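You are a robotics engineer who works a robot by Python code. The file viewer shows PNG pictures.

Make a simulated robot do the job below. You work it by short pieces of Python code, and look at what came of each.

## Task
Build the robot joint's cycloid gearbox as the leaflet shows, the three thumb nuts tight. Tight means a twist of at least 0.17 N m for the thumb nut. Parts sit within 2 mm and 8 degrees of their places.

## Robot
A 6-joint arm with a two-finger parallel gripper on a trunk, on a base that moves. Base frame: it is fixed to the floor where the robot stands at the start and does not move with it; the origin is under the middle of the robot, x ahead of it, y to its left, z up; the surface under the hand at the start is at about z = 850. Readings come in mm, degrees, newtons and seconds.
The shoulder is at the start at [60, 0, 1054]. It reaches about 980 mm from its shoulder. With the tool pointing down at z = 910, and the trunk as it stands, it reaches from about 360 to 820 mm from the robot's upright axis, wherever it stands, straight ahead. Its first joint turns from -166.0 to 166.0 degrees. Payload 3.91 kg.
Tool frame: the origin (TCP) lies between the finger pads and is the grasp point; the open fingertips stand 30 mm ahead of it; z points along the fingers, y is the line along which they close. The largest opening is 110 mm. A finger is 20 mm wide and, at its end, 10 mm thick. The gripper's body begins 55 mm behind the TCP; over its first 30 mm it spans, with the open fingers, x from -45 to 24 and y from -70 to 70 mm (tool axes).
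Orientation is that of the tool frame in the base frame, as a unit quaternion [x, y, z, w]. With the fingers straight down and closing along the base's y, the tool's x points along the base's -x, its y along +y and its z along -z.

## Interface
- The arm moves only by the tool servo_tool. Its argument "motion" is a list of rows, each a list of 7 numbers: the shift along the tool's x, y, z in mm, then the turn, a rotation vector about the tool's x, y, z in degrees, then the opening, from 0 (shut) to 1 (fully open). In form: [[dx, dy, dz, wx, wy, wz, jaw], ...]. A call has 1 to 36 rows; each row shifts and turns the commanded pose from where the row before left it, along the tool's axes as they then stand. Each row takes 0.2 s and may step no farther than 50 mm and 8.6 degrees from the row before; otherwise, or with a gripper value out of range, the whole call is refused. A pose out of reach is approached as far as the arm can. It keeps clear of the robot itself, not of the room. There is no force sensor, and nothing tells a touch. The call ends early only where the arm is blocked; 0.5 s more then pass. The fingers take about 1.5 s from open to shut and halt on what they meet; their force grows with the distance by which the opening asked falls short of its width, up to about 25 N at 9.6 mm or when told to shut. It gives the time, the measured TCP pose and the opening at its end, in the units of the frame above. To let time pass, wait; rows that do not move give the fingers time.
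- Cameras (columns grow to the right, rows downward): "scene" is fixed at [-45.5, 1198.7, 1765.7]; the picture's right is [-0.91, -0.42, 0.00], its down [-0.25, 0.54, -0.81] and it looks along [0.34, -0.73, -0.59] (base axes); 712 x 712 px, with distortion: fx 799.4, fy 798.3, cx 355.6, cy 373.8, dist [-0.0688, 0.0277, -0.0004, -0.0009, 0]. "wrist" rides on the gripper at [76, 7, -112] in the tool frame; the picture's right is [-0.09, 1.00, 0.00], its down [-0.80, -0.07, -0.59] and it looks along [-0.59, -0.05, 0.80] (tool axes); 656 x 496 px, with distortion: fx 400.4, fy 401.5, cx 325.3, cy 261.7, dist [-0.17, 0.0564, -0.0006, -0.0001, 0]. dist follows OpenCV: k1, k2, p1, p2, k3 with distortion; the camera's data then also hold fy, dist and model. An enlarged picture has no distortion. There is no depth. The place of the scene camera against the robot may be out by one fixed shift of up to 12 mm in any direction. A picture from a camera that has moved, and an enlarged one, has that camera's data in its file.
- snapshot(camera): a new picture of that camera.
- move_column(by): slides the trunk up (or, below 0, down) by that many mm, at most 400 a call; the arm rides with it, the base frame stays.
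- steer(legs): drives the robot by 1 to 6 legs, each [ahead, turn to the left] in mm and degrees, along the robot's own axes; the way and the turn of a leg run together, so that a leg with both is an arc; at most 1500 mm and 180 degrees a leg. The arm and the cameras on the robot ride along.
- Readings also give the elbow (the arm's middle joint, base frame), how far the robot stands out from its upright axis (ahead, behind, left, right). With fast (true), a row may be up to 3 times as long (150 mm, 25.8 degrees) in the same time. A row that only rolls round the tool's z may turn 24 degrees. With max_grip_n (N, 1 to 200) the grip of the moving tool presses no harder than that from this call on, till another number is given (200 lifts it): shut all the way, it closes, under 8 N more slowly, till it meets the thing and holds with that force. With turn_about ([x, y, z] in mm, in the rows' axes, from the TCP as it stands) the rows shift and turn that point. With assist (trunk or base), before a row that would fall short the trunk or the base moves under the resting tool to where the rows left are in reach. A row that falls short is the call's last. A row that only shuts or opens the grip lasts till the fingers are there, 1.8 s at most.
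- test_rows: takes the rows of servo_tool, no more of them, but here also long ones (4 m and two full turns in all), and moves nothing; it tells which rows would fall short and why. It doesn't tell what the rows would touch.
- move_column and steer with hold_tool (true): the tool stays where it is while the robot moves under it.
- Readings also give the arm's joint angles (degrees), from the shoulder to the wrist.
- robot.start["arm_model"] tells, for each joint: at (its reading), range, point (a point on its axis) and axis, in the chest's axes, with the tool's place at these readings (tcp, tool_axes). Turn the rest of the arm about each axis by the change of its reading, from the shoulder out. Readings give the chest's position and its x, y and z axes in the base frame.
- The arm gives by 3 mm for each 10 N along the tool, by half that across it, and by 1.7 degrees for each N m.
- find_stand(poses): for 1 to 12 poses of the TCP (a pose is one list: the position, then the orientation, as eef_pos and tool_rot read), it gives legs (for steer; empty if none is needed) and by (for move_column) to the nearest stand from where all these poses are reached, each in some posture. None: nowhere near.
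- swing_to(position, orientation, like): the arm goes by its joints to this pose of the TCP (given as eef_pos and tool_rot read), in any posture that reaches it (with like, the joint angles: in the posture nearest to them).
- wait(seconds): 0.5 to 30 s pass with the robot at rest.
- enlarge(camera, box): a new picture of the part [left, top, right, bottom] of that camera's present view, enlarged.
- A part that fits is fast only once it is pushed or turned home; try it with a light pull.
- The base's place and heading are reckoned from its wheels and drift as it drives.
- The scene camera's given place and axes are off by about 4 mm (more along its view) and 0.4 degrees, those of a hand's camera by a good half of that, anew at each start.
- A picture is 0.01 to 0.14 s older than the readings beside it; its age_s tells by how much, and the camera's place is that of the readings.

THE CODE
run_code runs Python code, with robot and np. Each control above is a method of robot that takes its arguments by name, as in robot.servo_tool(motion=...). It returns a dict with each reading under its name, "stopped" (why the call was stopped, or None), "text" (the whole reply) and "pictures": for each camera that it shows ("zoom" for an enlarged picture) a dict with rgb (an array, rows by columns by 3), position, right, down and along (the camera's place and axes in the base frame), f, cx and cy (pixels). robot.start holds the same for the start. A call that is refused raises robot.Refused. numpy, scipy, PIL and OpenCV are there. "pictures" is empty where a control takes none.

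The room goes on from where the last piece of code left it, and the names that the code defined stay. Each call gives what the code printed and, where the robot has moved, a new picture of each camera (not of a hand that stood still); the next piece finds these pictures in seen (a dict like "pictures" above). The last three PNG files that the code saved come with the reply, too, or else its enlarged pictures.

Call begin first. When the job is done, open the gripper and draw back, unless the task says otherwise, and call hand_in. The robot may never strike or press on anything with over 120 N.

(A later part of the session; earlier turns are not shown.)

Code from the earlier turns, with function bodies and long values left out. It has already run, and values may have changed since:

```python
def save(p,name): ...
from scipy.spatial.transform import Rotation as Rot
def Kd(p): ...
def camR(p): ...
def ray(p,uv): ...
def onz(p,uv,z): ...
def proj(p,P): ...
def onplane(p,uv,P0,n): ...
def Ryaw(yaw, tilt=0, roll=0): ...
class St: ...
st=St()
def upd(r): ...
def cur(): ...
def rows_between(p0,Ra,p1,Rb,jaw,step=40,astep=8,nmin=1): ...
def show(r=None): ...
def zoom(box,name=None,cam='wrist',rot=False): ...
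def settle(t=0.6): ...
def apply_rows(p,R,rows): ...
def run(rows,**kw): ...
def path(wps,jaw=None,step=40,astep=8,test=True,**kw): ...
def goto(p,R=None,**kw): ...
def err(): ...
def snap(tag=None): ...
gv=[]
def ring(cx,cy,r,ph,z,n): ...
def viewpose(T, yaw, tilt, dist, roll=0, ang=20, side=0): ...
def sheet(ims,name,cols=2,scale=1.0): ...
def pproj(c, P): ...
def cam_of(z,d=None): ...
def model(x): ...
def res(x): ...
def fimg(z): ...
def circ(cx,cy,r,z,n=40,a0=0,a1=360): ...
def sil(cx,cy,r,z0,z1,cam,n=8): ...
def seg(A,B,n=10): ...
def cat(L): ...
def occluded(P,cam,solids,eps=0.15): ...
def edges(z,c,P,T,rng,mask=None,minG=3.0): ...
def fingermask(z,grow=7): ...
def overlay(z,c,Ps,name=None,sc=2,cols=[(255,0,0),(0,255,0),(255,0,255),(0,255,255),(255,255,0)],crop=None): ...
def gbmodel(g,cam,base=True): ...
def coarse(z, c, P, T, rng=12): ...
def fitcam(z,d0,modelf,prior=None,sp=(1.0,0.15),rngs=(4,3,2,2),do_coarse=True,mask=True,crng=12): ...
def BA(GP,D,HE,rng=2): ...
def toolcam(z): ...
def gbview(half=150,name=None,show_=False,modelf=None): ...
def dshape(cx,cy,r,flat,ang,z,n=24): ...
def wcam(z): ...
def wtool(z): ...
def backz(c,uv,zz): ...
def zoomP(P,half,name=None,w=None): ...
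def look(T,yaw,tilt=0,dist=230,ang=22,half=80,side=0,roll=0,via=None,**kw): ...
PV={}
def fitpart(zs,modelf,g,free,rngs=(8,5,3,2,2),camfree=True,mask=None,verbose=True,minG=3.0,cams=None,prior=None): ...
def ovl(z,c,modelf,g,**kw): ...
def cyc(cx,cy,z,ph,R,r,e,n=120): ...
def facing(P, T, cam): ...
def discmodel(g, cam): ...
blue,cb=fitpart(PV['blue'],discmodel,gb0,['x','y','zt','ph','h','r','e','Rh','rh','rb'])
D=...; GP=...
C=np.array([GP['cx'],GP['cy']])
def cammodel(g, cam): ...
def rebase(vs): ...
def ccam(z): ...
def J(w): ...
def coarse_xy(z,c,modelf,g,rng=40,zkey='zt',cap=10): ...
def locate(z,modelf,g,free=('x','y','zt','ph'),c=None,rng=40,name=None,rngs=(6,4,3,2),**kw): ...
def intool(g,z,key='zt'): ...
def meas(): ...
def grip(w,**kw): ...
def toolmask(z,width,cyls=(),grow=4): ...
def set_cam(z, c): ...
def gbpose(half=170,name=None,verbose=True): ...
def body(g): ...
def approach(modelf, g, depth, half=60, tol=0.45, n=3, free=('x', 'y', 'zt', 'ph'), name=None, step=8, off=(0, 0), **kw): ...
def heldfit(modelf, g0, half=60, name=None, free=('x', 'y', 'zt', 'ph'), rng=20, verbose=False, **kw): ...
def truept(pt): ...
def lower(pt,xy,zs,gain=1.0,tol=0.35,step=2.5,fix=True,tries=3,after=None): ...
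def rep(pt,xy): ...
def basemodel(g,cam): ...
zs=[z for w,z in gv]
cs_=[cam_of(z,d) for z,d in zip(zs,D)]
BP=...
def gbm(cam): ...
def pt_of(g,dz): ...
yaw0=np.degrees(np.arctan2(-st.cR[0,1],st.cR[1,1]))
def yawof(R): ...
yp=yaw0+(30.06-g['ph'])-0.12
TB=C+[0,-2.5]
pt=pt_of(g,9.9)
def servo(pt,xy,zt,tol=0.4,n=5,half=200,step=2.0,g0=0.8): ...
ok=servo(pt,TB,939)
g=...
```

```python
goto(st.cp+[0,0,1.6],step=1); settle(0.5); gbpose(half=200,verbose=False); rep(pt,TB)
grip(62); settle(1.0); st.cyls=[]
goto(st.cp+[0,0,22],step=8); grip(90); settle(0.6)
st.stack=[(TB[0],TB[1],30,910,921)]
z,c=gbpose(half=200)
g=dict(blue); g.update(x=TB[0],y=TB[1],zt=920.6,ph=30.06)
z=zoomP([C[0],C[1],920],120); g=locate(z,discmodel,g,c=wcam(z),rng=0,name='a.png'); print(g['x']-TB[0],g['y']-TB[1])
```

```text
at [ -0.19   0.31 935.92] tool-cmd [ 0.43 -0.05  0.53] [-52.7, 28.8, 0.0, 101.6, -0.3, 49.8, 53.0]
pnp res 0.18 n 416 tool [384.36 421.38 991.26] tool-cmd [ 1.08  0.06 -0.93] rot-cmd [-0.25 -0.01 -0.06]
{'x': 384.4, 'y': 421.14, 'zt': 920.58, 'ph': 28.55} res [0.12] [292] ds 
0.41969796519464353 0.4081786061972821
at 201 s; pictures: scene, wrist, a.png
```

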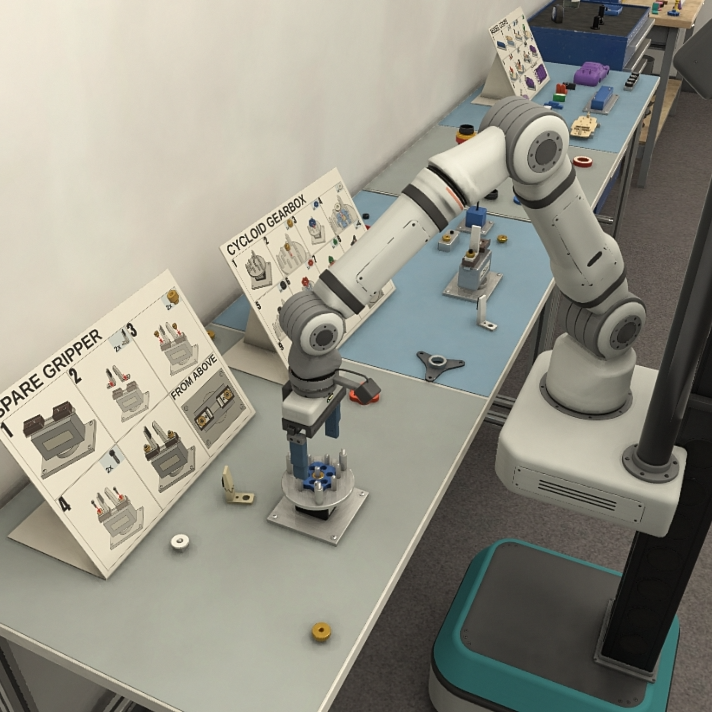

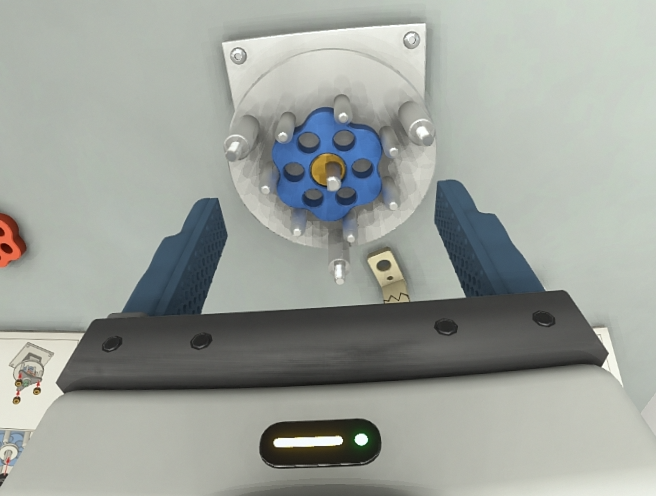

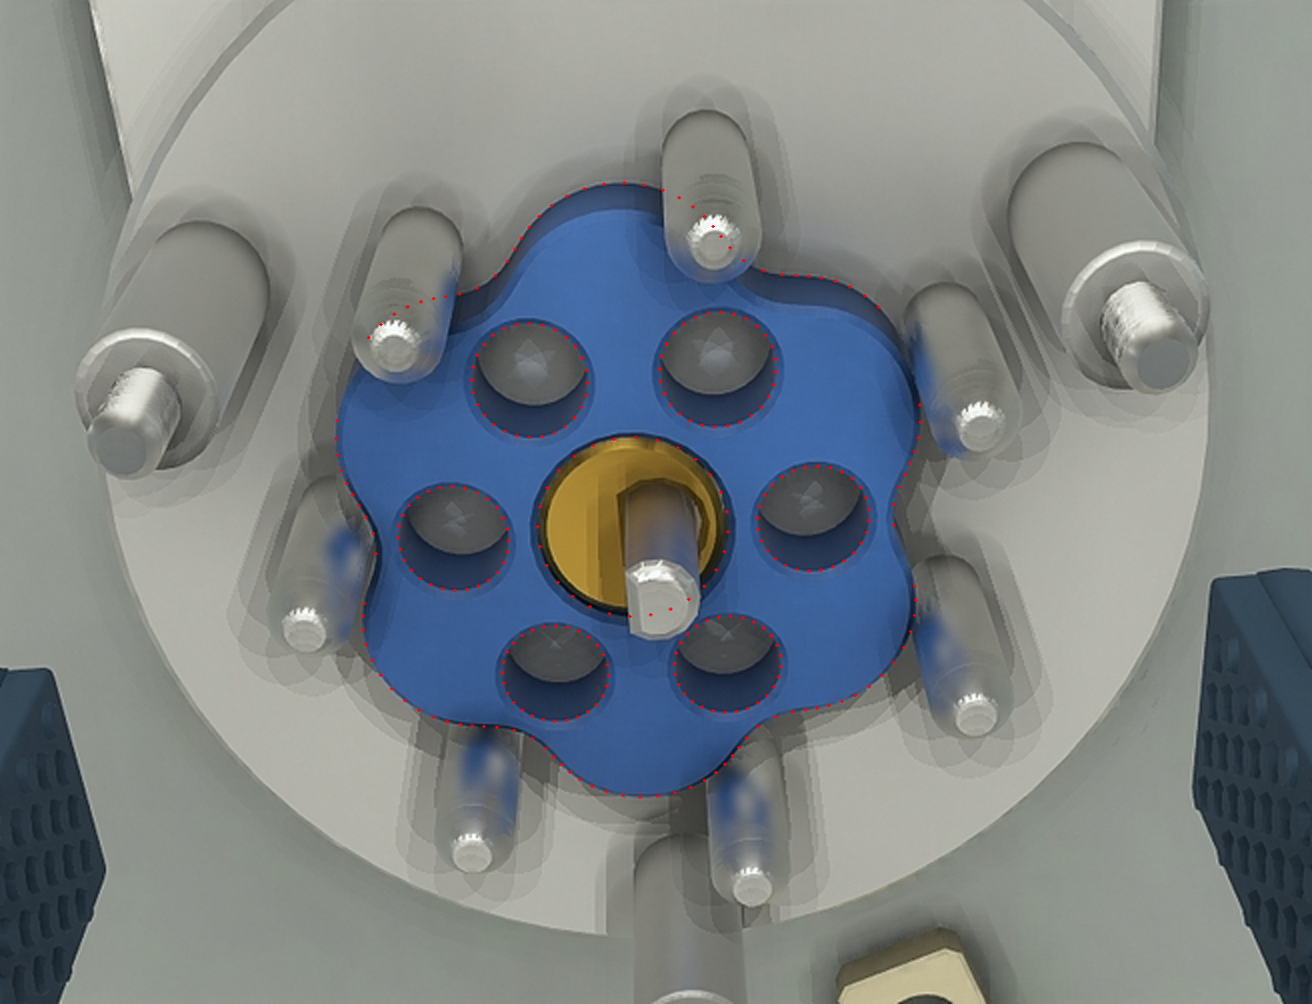

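```python
goto([384,421,1030],jaw=J(70),step=25)
T=[540,578,860]
PV['white']=[look(T,40,10,250,18,45,via=[([500,540,1030],Ryaw(30))],step=30)]
PV['white'].append(look(T,70,-10,230,27,45,step=25))
sheet(PV['white'],'a.png')
```

```text
Traceback (most recent call last):
  File "code47", line 4, in <module>
    PV['white']=[look(T,40,10,250,18,45,via=[([500,540,1030],Ryaw(30))],step=30)]
                 ~~~~^^^^^^^^^^^^^^^^^^^^^^^^^^^^^^^^^^^^^^^^^^^^^^^^^^^^^^^^^^^
  File "code20", line 24, in look
    path((via or [])+[(p,R)],**kw); settle(1.0); snap(); return zoomP(T,half)
    ~~~~^^^^^^^^^^^^^^^^^^^^^^^^^^
  File "code10", line 23, in path
    raise RuntimeError('NOT MOVED '+t)
RuntimeError: NOT MOVED would fall short: row 9, 10 (row 9: the arm is stretched; short by 21.0 mm and 3.0 degrees; no clear posture reaches the last pose from here; it does with the base 200.0 mm ahead and 0.0 to the left; it does with the tool turned by [19.0, -23.0, 0.0] degrees about the base axes; with assist the robot looks for a place from which the rows are in reach)
at 202 s; pictures: scene, wrist
```

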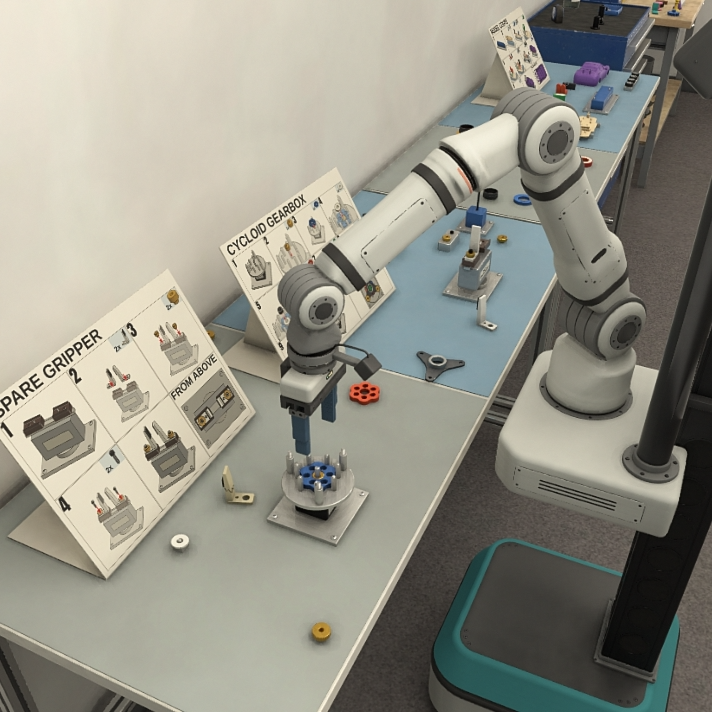

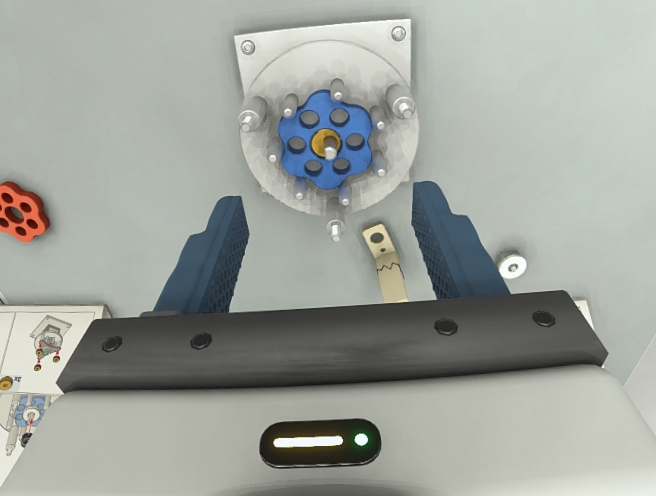

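```python
PV['white']=[look(T,45,0,250,27,45,via=[([480,510,1020],Ryaw(30))],step=30)]; show()
PV['white'].append(look(T,80,-10,220,27,45,step=25)); show()
sheet(PV['white'],'a.png')
```

```text
t 204.7 pos [520.  556.  967.2] yaw 45.03 z [0.005, -0.007, -1.0] w 70.5 J [-50.5, 56.8, 0.0, 49.8, -0.4, 73.4, 5.5] stopped None
t 207.1 pos [538.5 547.7 934.1] yaw 79.96 z [0.035, 0.17, -0.985] w 70.5 J [-47.5, 53.9, 0.0, 61.2, 6.1, 56.5, -35.4] stopped None
at 207 s; pictures: scene, wrist, a.png
```

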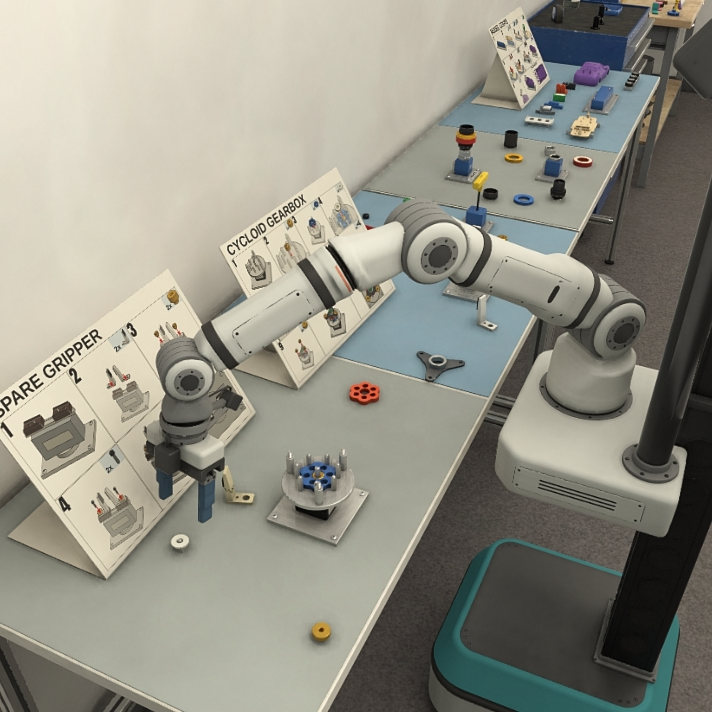

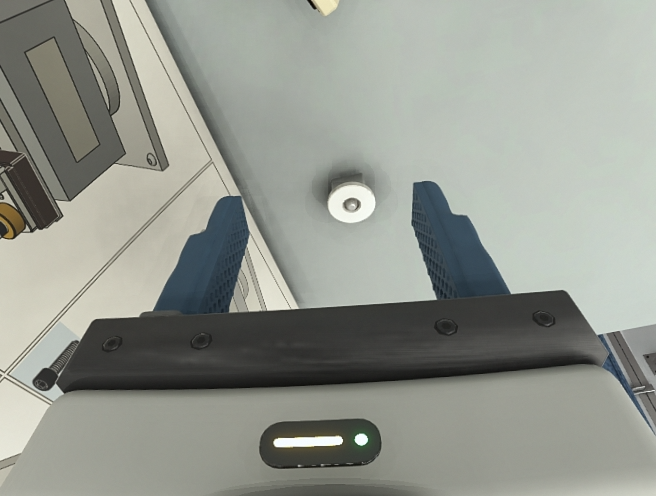

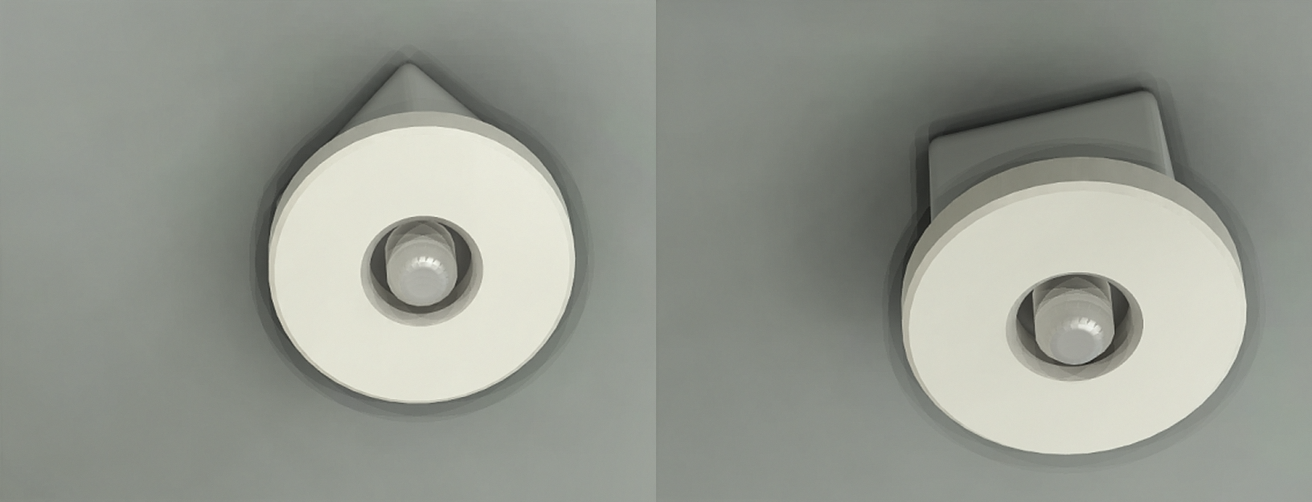

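```python
def ringmodel(g,cam):
    L=[];V=[]
    o=circ(g['x'],g['y'],g['r'],g['zt']-g['ch'],64); L.append(o); V.append(np.abs(facing(*o,cam))>0.05)
    o=circ(g['x'],g['y'],g['r'],g['zt']-g['h'],64); L.append(o); V.append(facing(*o,cam)>0.1)
    o=circ(g['x'],g['y'],g['rh']+g['c2'],g['zt'],40); L.append(o); V.append(np.ones(40,bool))
    o=circ(g['x'],g['y'],g['rh'],g['zt']-g['c2'],40); L.append(o); V.append(np.abs(facing(*o,cam))<0.35)
    P,T=cat(L); return P,T,np.concatenate(V)
for zz in (858,864,870):
    print([backz(wcam(z),uv,zz) for z,uv in zip(PV['white'],[(422,271),(1074-656,326)])],[np.linalg.norm(np.subtract(*backz(wcam(z),uv,zz))) for z,uv in zip(PV['white'],[[(269,265),(575,255)],[(902-656,325),(1246-656,305)]])])
p=backz(wcam(PV['white'][0]),(422,271),864)
g0=dict(x=p[0],y=p[1],zt=864,ph=0,r=13,ch=0.5,h=3.5,rh=4.4,c2=0.8)
for z in PV['white']:
    gg=locate(z,ringmodel,g0,free=('x','y','zt'),c=wcam(z),rng=40,rngs=(8,6,4))
    gg=locate(z,ringmodel,gg,free=('x','y','zt','h','rh','c2'),c=wcam(z),rng=0,rngs=(5,3,2),name='a.png')
white=gg
```

```text
[array([536.51, 586.03, 858.  ]), array([535.27, 588.14, 858.  ])] [np.float64(26.65705297895218), np.float64(26.730921111437883)]
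[array([534.44, 583.78, 864.  ]), array([534.6 , 583.43, 864.  ])] [np.float64(25.95486362720218), np.float64(25.830181054222304)]
[array([532.37, 581.52, 870.  ]), array([533.93, 578.71, 870.  ])] [np.float64(25.252674275451934), np.float64(24.929440997006594)]
{'x': 534.29, 'y': 583.53, 'zt': 864.61} res [0.1] [147] ds 
{'x': 534.28, 'y': 583.51, 'zt': 864.65, 'h': 3.5, 'rh': 4.39, 'c2': 0.8} res [0.08] [147] ds 
{'x': 534.67, 'y': 583.81, 'zt': 863.66} res [0.1] [144] ds 
{'x': 534.67, 'y': 583.79, 'zt': 863.68, 'h': 3.51, 'rh': 4.39, 'c2': 0.8} res [0.09] [144] ds
at 207 s; pictures: a.png
```

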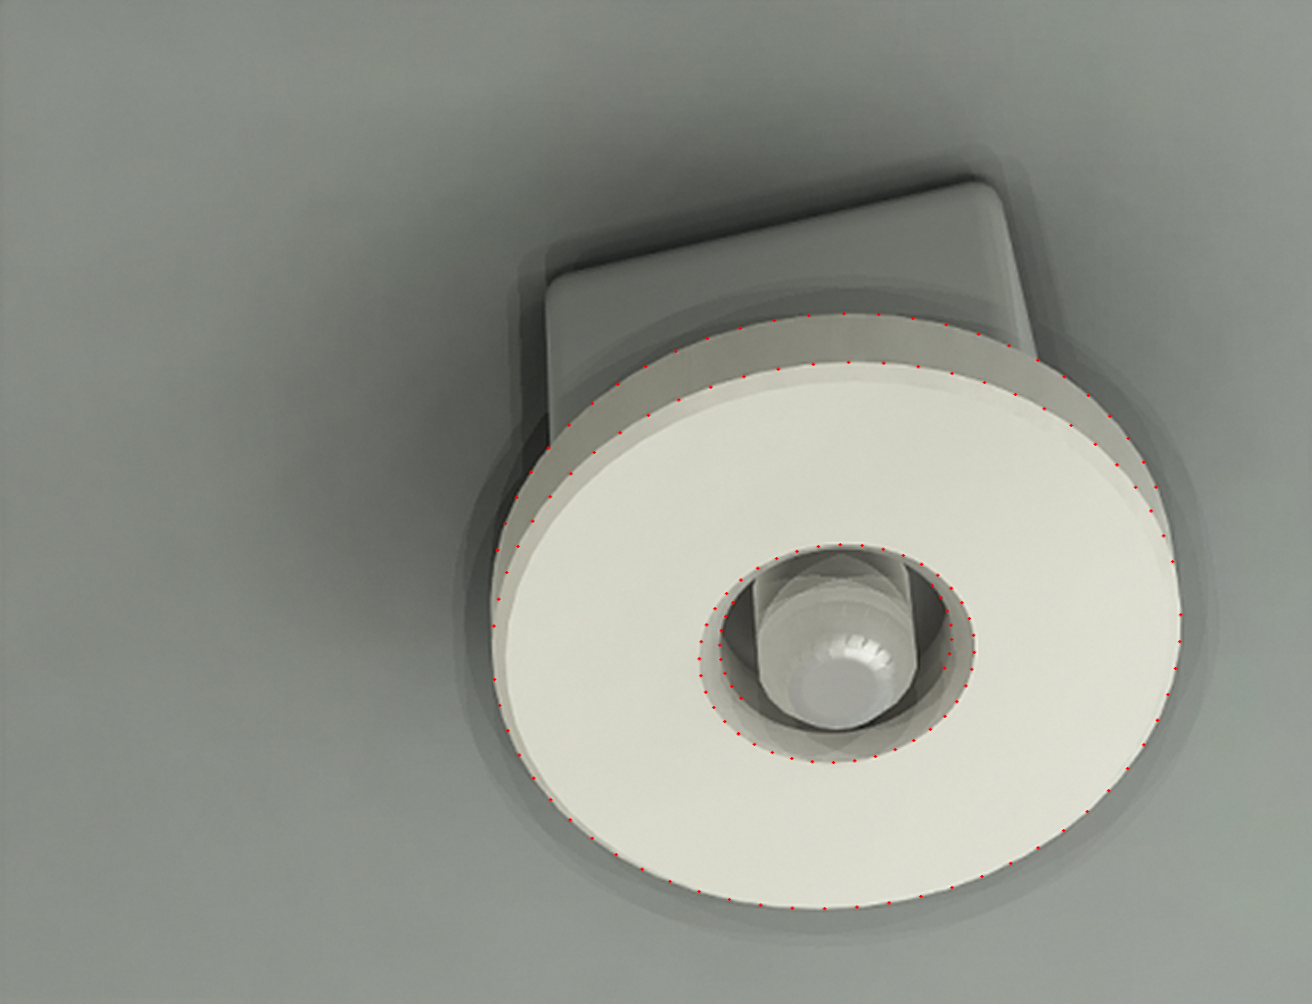

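```python
white.update(x=534.5,y=583.6,zt=864.1)
F3=('x','y','zt')
goto([534.5,583.6,912],Ryaw(85),jaw=J(42),step=12); settle(0.8); show()
snap(); z=zoomP(body(white),70); g=locate(z,ringmodel,white,free=F3,rng=40)
g,z=approach(ringmodel,g,24.0,half=70,n=3,free=F3,tol=0.6,name='a.png'); show()
```

```text
t 209.1 pos [535.1 585.2 912.4] yaw 85.22 z [-0.001, 0.004, -1.0] w 42.2 J [-50.9, 67.7, 0.0, 36.6, 0.1, 75.7, -34.3] stopped None
{'x': 533.39, 'y': 583.59, 'zt': 864.71} res [0.08] [143] ds 
{'x': 534.69, 'y': 583.29, 'zt': 863.34} res [0.09] [143] ds 
 off by [ 0.18 -1.32  1.37]
{'x': 534.47, 'y': 583.4, 'zt': 864.25} res [0.09] [142] ds 
 off by [-0.09  0.23 -0.91]
{'x': 533.63, 'y': 584.24, 'zt': 864.04} res [0.11] [143] ds 
 off by [-0.76  0.91  0.22]
t 213.2 pos [533.8 583.3 888.3] yaw 85.22 z [-0.001, 0.004, -1.0] w 42.2 J [-50.9, 68.7, 0.0, 38.1, 0.1, 73.1, -34.3] stopped None
at 213 s; pictures: scene, wrist, a.png
```

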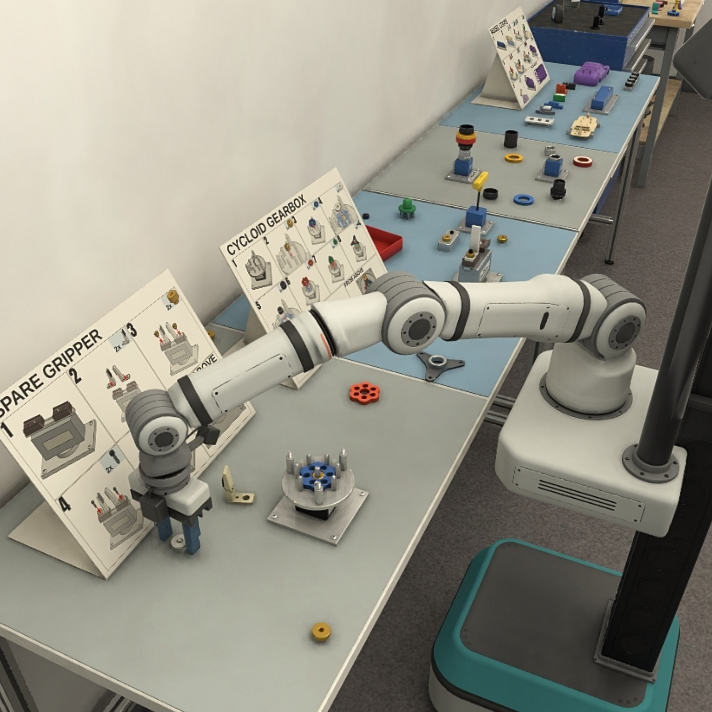

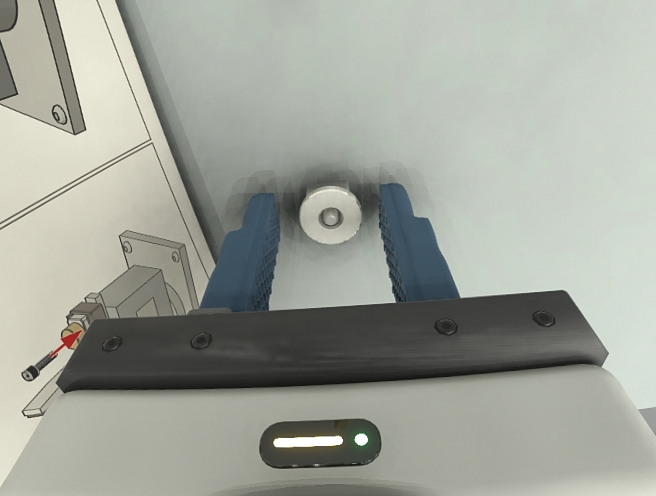

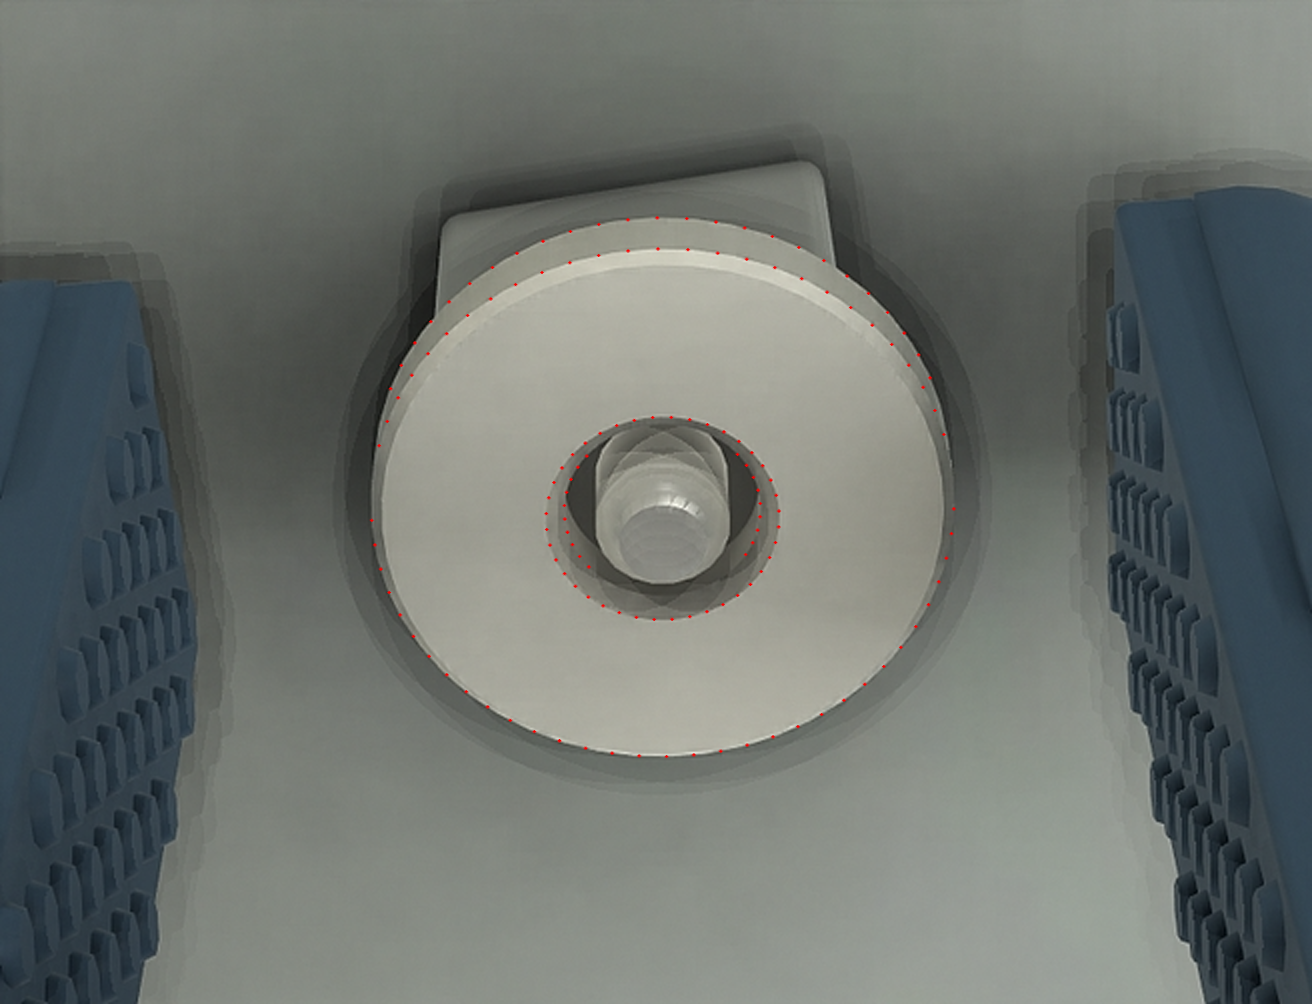

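```python
grip(0); settle(0.6); g['pose']=(st.cp.copy(),st.cR.copy()); g=heldfit(ringmodel,g,half=70,free=F3)
goto(st.cp+[0,0,18],step=4); settle(0.8); g=heldfit(ringmodel,g,half=70,free=F3); assert st.r['width']>22
path([([510,560,950],Ryaw(75)),([470,530,1000],Ryaw(60))],step=14,astep=4); settle(0.5); g=heldfit(ringmodel,g,half=70,free=F3); assert st.r['width']>22
pt=pt_of(g,4); Rp=Ryaw(45); tgt=np.array([C[0],C[1],0])-Rp@pt
goto([tgt[0],tgt[1],1000],Rp,step=14,astep=4); goto([tgt[0]-0.3,tgt[1]+0.3,978],step=6); settle(0.8); g=heldfit(ringmodel,g,half=70,free=F3,name='a.png'); pt=pt_of(g,4)
st.cyls=[(pt[0],pt[1],13.5,23.5,29)]
z,c=gbpose(half=200,name='b.png'); rep(pt,C)
```

```text
held: in tool [-0.33 -0.1  23.79] moved [ 0.43 -1.02 -0.42] turned 0.00 w 24.8
held: in tool [-0.33 -0.1  23.8 ] moved [-0.    0.01  0.01] turned 0.00 w 24.8
held: in tool [-0.38 -0.11 23.9 ] moved [-0.05 -0.02  0.1 ] turned 0.00 w 24.8
held: in tool [-0.34 -0.11 23.83] moved [ 0.04  0.   -0.07] turned 0.00 w 24.8
pnp res 0.20 n 291 tool [384.02 423.06 978.27] tool-cmd [ 0.69 -0.28  0.27] rot-cmd [-0.21  0.06  0.03]
at [  0.33  -0.11 950.44] tool-cmd [ 0.69 -0.28  0.27] [-52.7, 28.4, 0.0, 100.8, -0.1, 51.0, 7.8]
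at 224 s; pictures: scene, wrist, a.png, b.png
```

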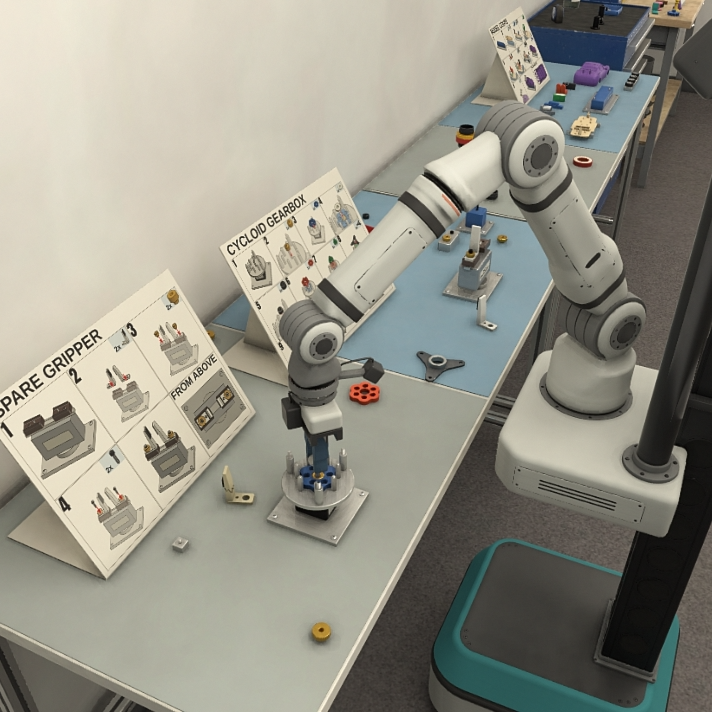

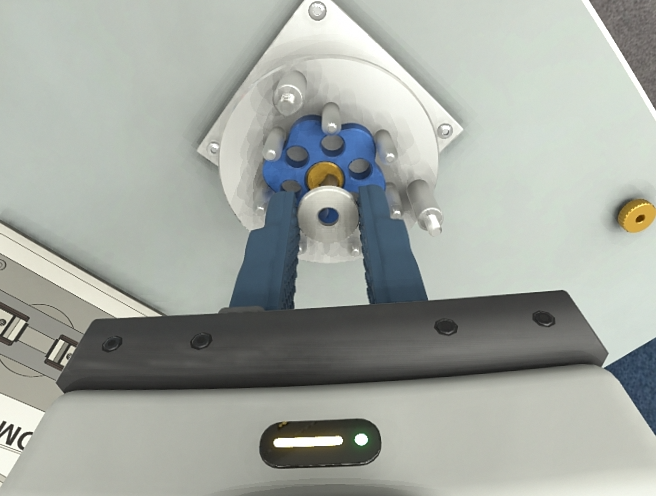

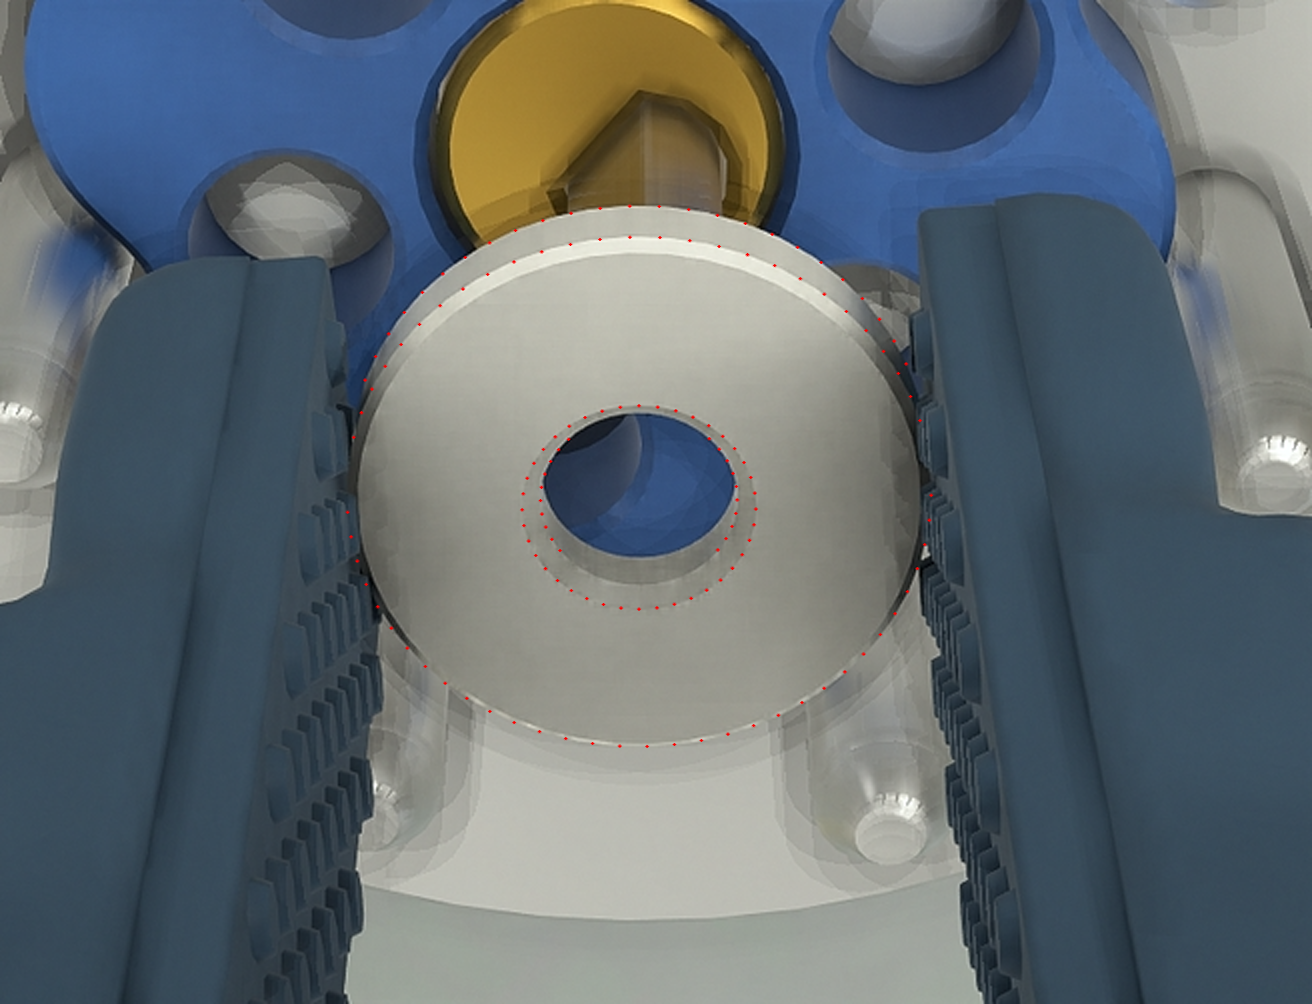

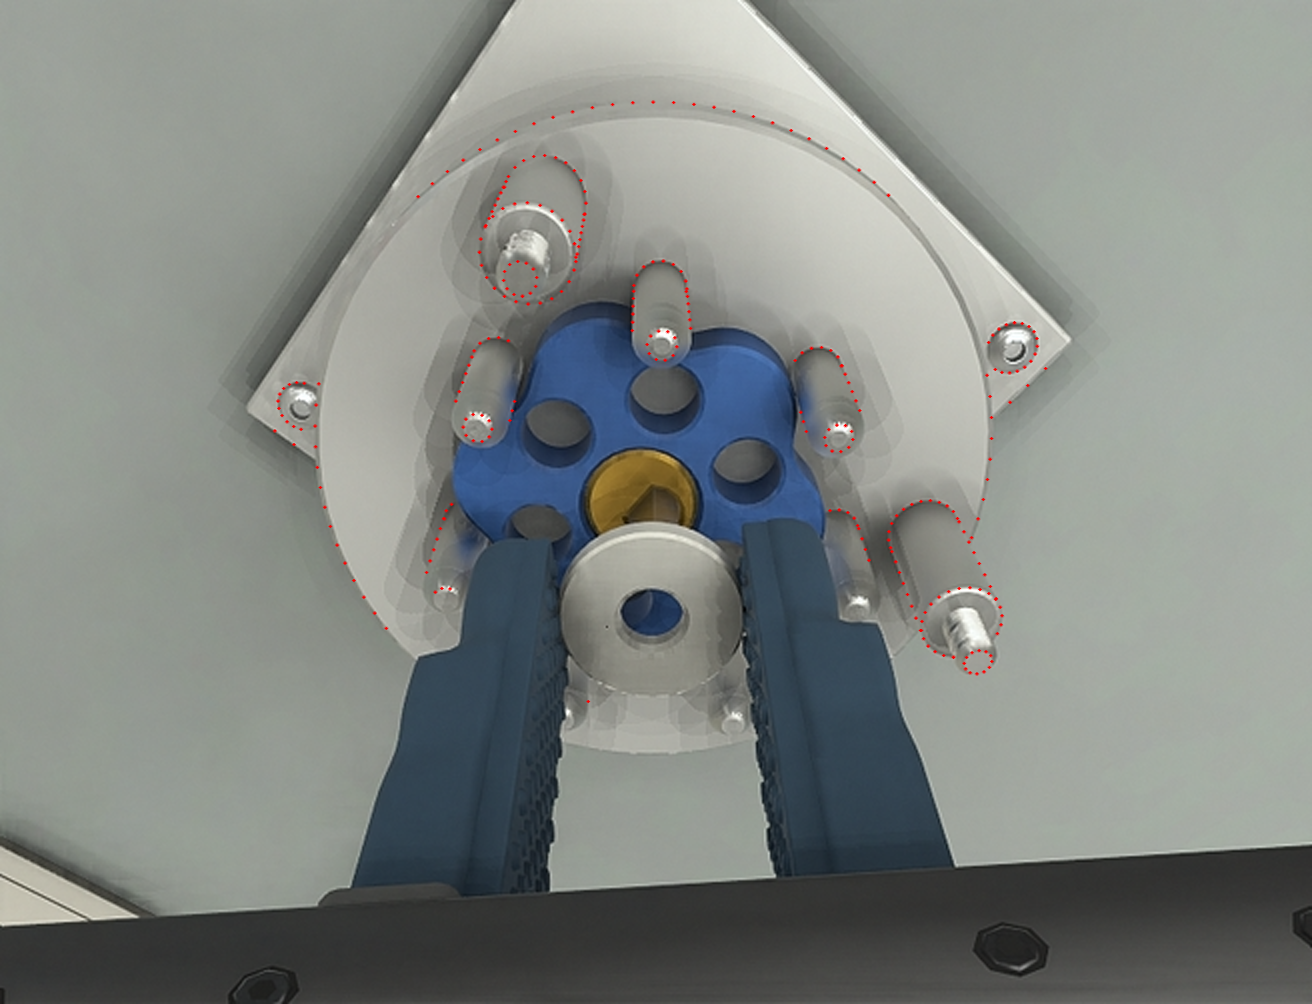

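```python
ok=servo(pt,C,942); ok=servo(pt,C,939.5,tol=0.5); print(ok)
if np.hypot(*(truept(pt)[:2]-C))<0.7:
    for dz in (2,2,3,3,3):
        goto(st.cp+[0,0,-dz],step=1); settle(0.5); z,c=gbpose(half=200,verbose=False); rep(pt,C); g=heldfit(ringmodel,g,half=70,free=F3,name='a.png',rng=0)
        if (st.tp-st.cp)[2]>1.8: break
```

```text
at [  0.46  -0.96 942.  ] tool-cmd [ 1.08 -1.21  0.27] [-52.6, 29.0, 0.0, 101.3, -0.1, 49.9, 7.7]
at [  0.02   0.56 941.68] tool-cmd [ 0.9  -0.23 -0.05] [-52.8, 29.1, 0.0, 101.2, -0.1, 49.9, 7.8]
at [  0.02   0.56 941.7 ] tool-cmd [ 0.91  0.08 -0.26] [-52.8, 29.1, 0.0, 101.2, -0.1, 49.9, 7.8]
at [  0.08   0.65 942.54] tool-cmd [0.97 0.48 0.37] [-52.8, 29.1, 0.0, 101.1, -0.1, 50.0, 7.8]
at [ -0.32  -0.6  942.33] tool-cmd [ 0.63 -0.4   0.54] [-52.7, 28.9, 0.0, 101.4, -0.1, 49.9, 7.8]
at [  0.3   -0.14 940.22] tool-cmd [ 0.99 -0.43  1.26] [-52.7, 29.2, 0.0, 101.3, -0.1, 49.7, 7.8]
at [  0.41  -0.09 938.93] tool-cmd [ 1.27 -0.45  0.47] [-52.7, 29.3, 0.0, 101.4, -0.1, 49.5, 7.8]
True
at [  0.14   1.03 936.53] tool-cmd [1.   0.67 0.07] [-52.8, 29.6, 0.0, 101.3, -0.1, 49.3, 7.8]
held: in tool [-0.33 -0.11 23.78] moved [ 0.02  0.   -0.05] turned 0.00 w 24.8
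at [ -0.34   0.45 933.75] tool-cmd [ 0.52  0.09 -0.71] [-52.8, 29.7, 0.0, 101.6, -0.1, 48.9, 7.9]
held: in tool [-0.34 -0.11 23.81] moved [-0.01 -0.    0.03] turned 0.00 w 24.8
at [ -0.49   0.23 931.15] tool-cmd [ 0.33 -0.14 -0.31] [-52.8, 29.9, 0.0, 101.8, -0.2, 48.5, 8.0]
held: in tool [-0.32 -0.11 23.77] moved [ 0.02 -0.   -0.04] turned 0.00 w 24.8
at [ -0.37   0.38 929.05] tool-cmd [0.49 0.03 0.59] [-52.8, 30.1, 0.0, 101.8, -0.1, 48.3, 7.9]
held: in tool [-0.31 -0.11 23.74] moved [ 0.01  0.   -0.03] turned 0.00 w 24.8
at [ -0.17   0.52 925.75] tool-cmd [0.7  0.16 0.29] [-52.8, 30.4, 0.0, 101.9, -0.1, 47.9, 7.9]
held: in tool [-0.29 -0.1  23.71] moved [ 0.01  0.   -0.03] turned 0.00 w 24.8
at 240 s; pictures: scene, wrist, a.png
```

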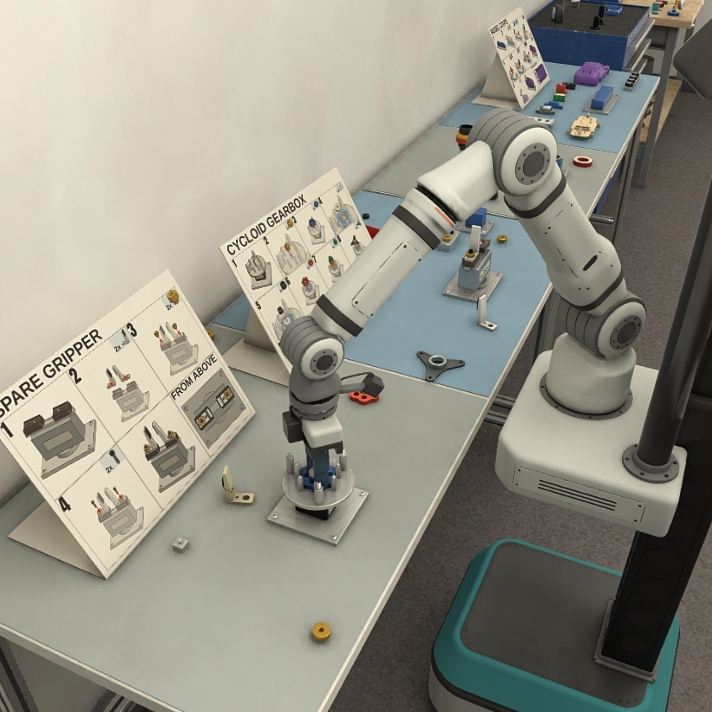

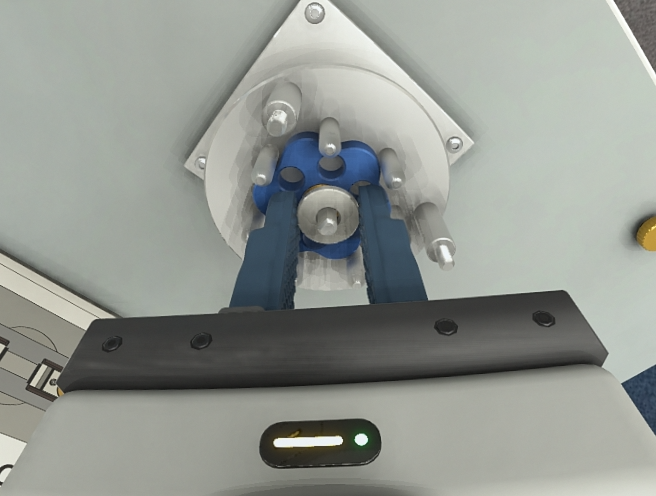

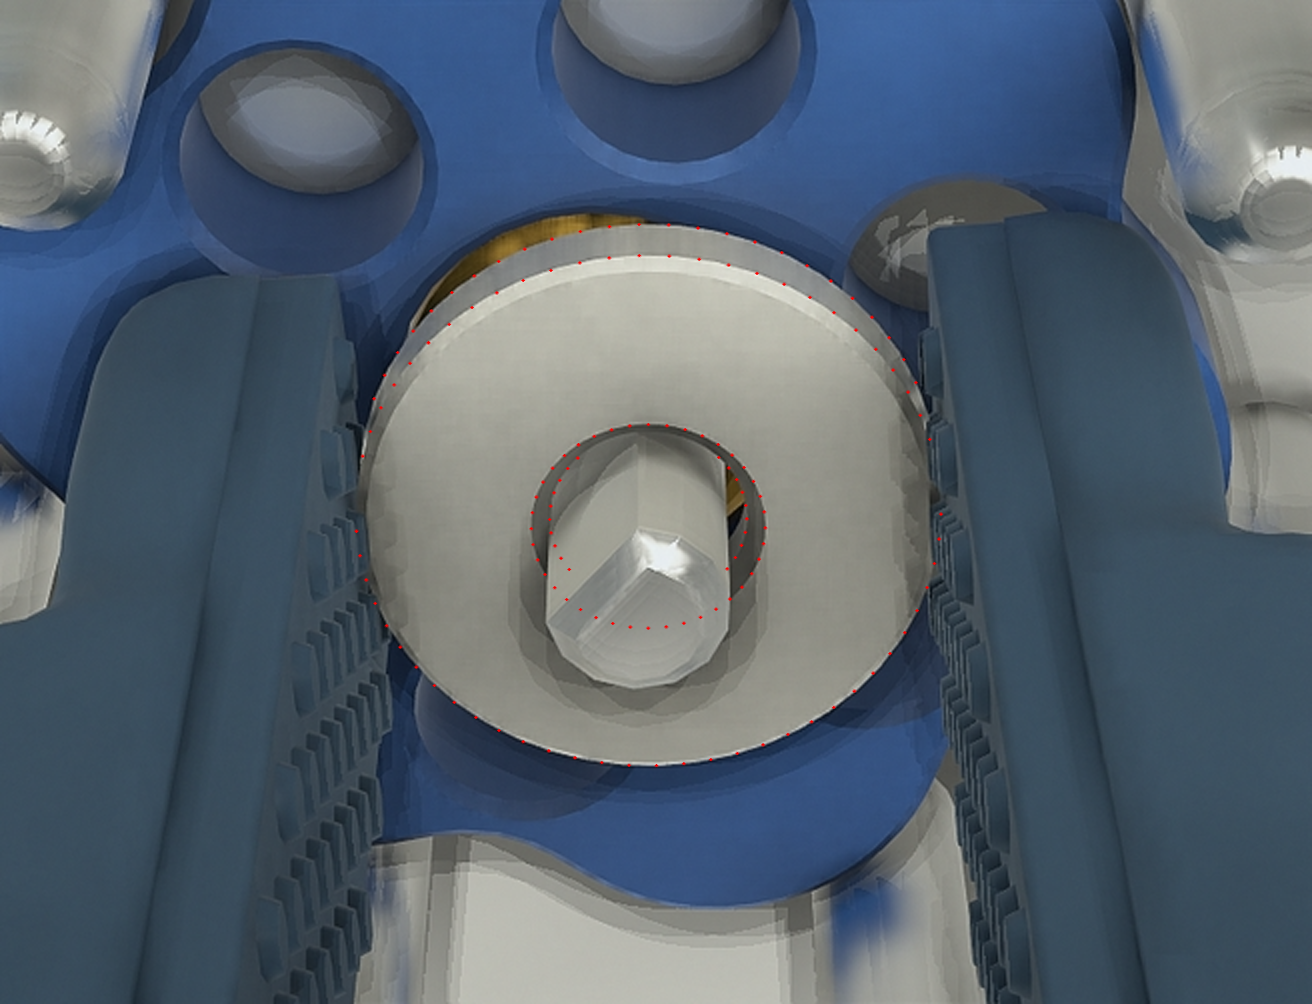

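```python
grip(29.5); settle(0.8); st.cyls=[]
goto(st.cp+[0,0,36],step=8); grip(80); settle(0.6)
z,c=gbpose(half=200)
g=dict(white); g.update(x=C[0],y=C[1],zt=924.6)
z=zoomP([C[0],C[1],924],90); g=locate(z,ringmodel,g,free=F3,c=wcam(z),rng=0,name='a.png'); print(g['x']-C[0],g['y']-C[1])
# reach tests for the far parts
for name,P in (('black',(758,-570,880)),('green',(660,-625,900)),('nutC',(812,75,880)),('nutB',(392,-588,880)),('nutA',(272,632,880))):
    q=Rot.from_matrix(Ryaw(np.degrees(np.arctan2(P[1],P[0]-60)))).as_quat()
    print(name,robot.find_stand(poses=[list(P)+[float(a) for a in q]])['text'])
```

```text
pnp res 0.21 n 389 tool [383.9  424.1  989.43] tool-cmd [1.07 0.57 0.15] rot-cmd [-0.21  0.09  0.  ]
{'x': 383.84, 'y': 423.77, 'zt': 924.59} res [0.09] [134] ds 
-0.1403440049416531 0.5400767636719479
black legs: [[0.0, -53.1], [375.0, 0.0], [0.0, 53.1]]
by: -200.0
green legs: [[0.0, -76.0], [309.2, 0.0], [0.0, 76.0]]
by: 100.0
nutC legs: [[150.0, 0.0]]
by: 100.0
nutB legs: [[0.0, -90.0], [75.0, 0.0], [0.0, 90.0]]
by: 0.0
nutA legs: [[0.0, -90.0], [-75.0, 0.0], [0.0, 90.0]]
by: 0.0
at 244 s; pictures: scene, wrist, a.png
```

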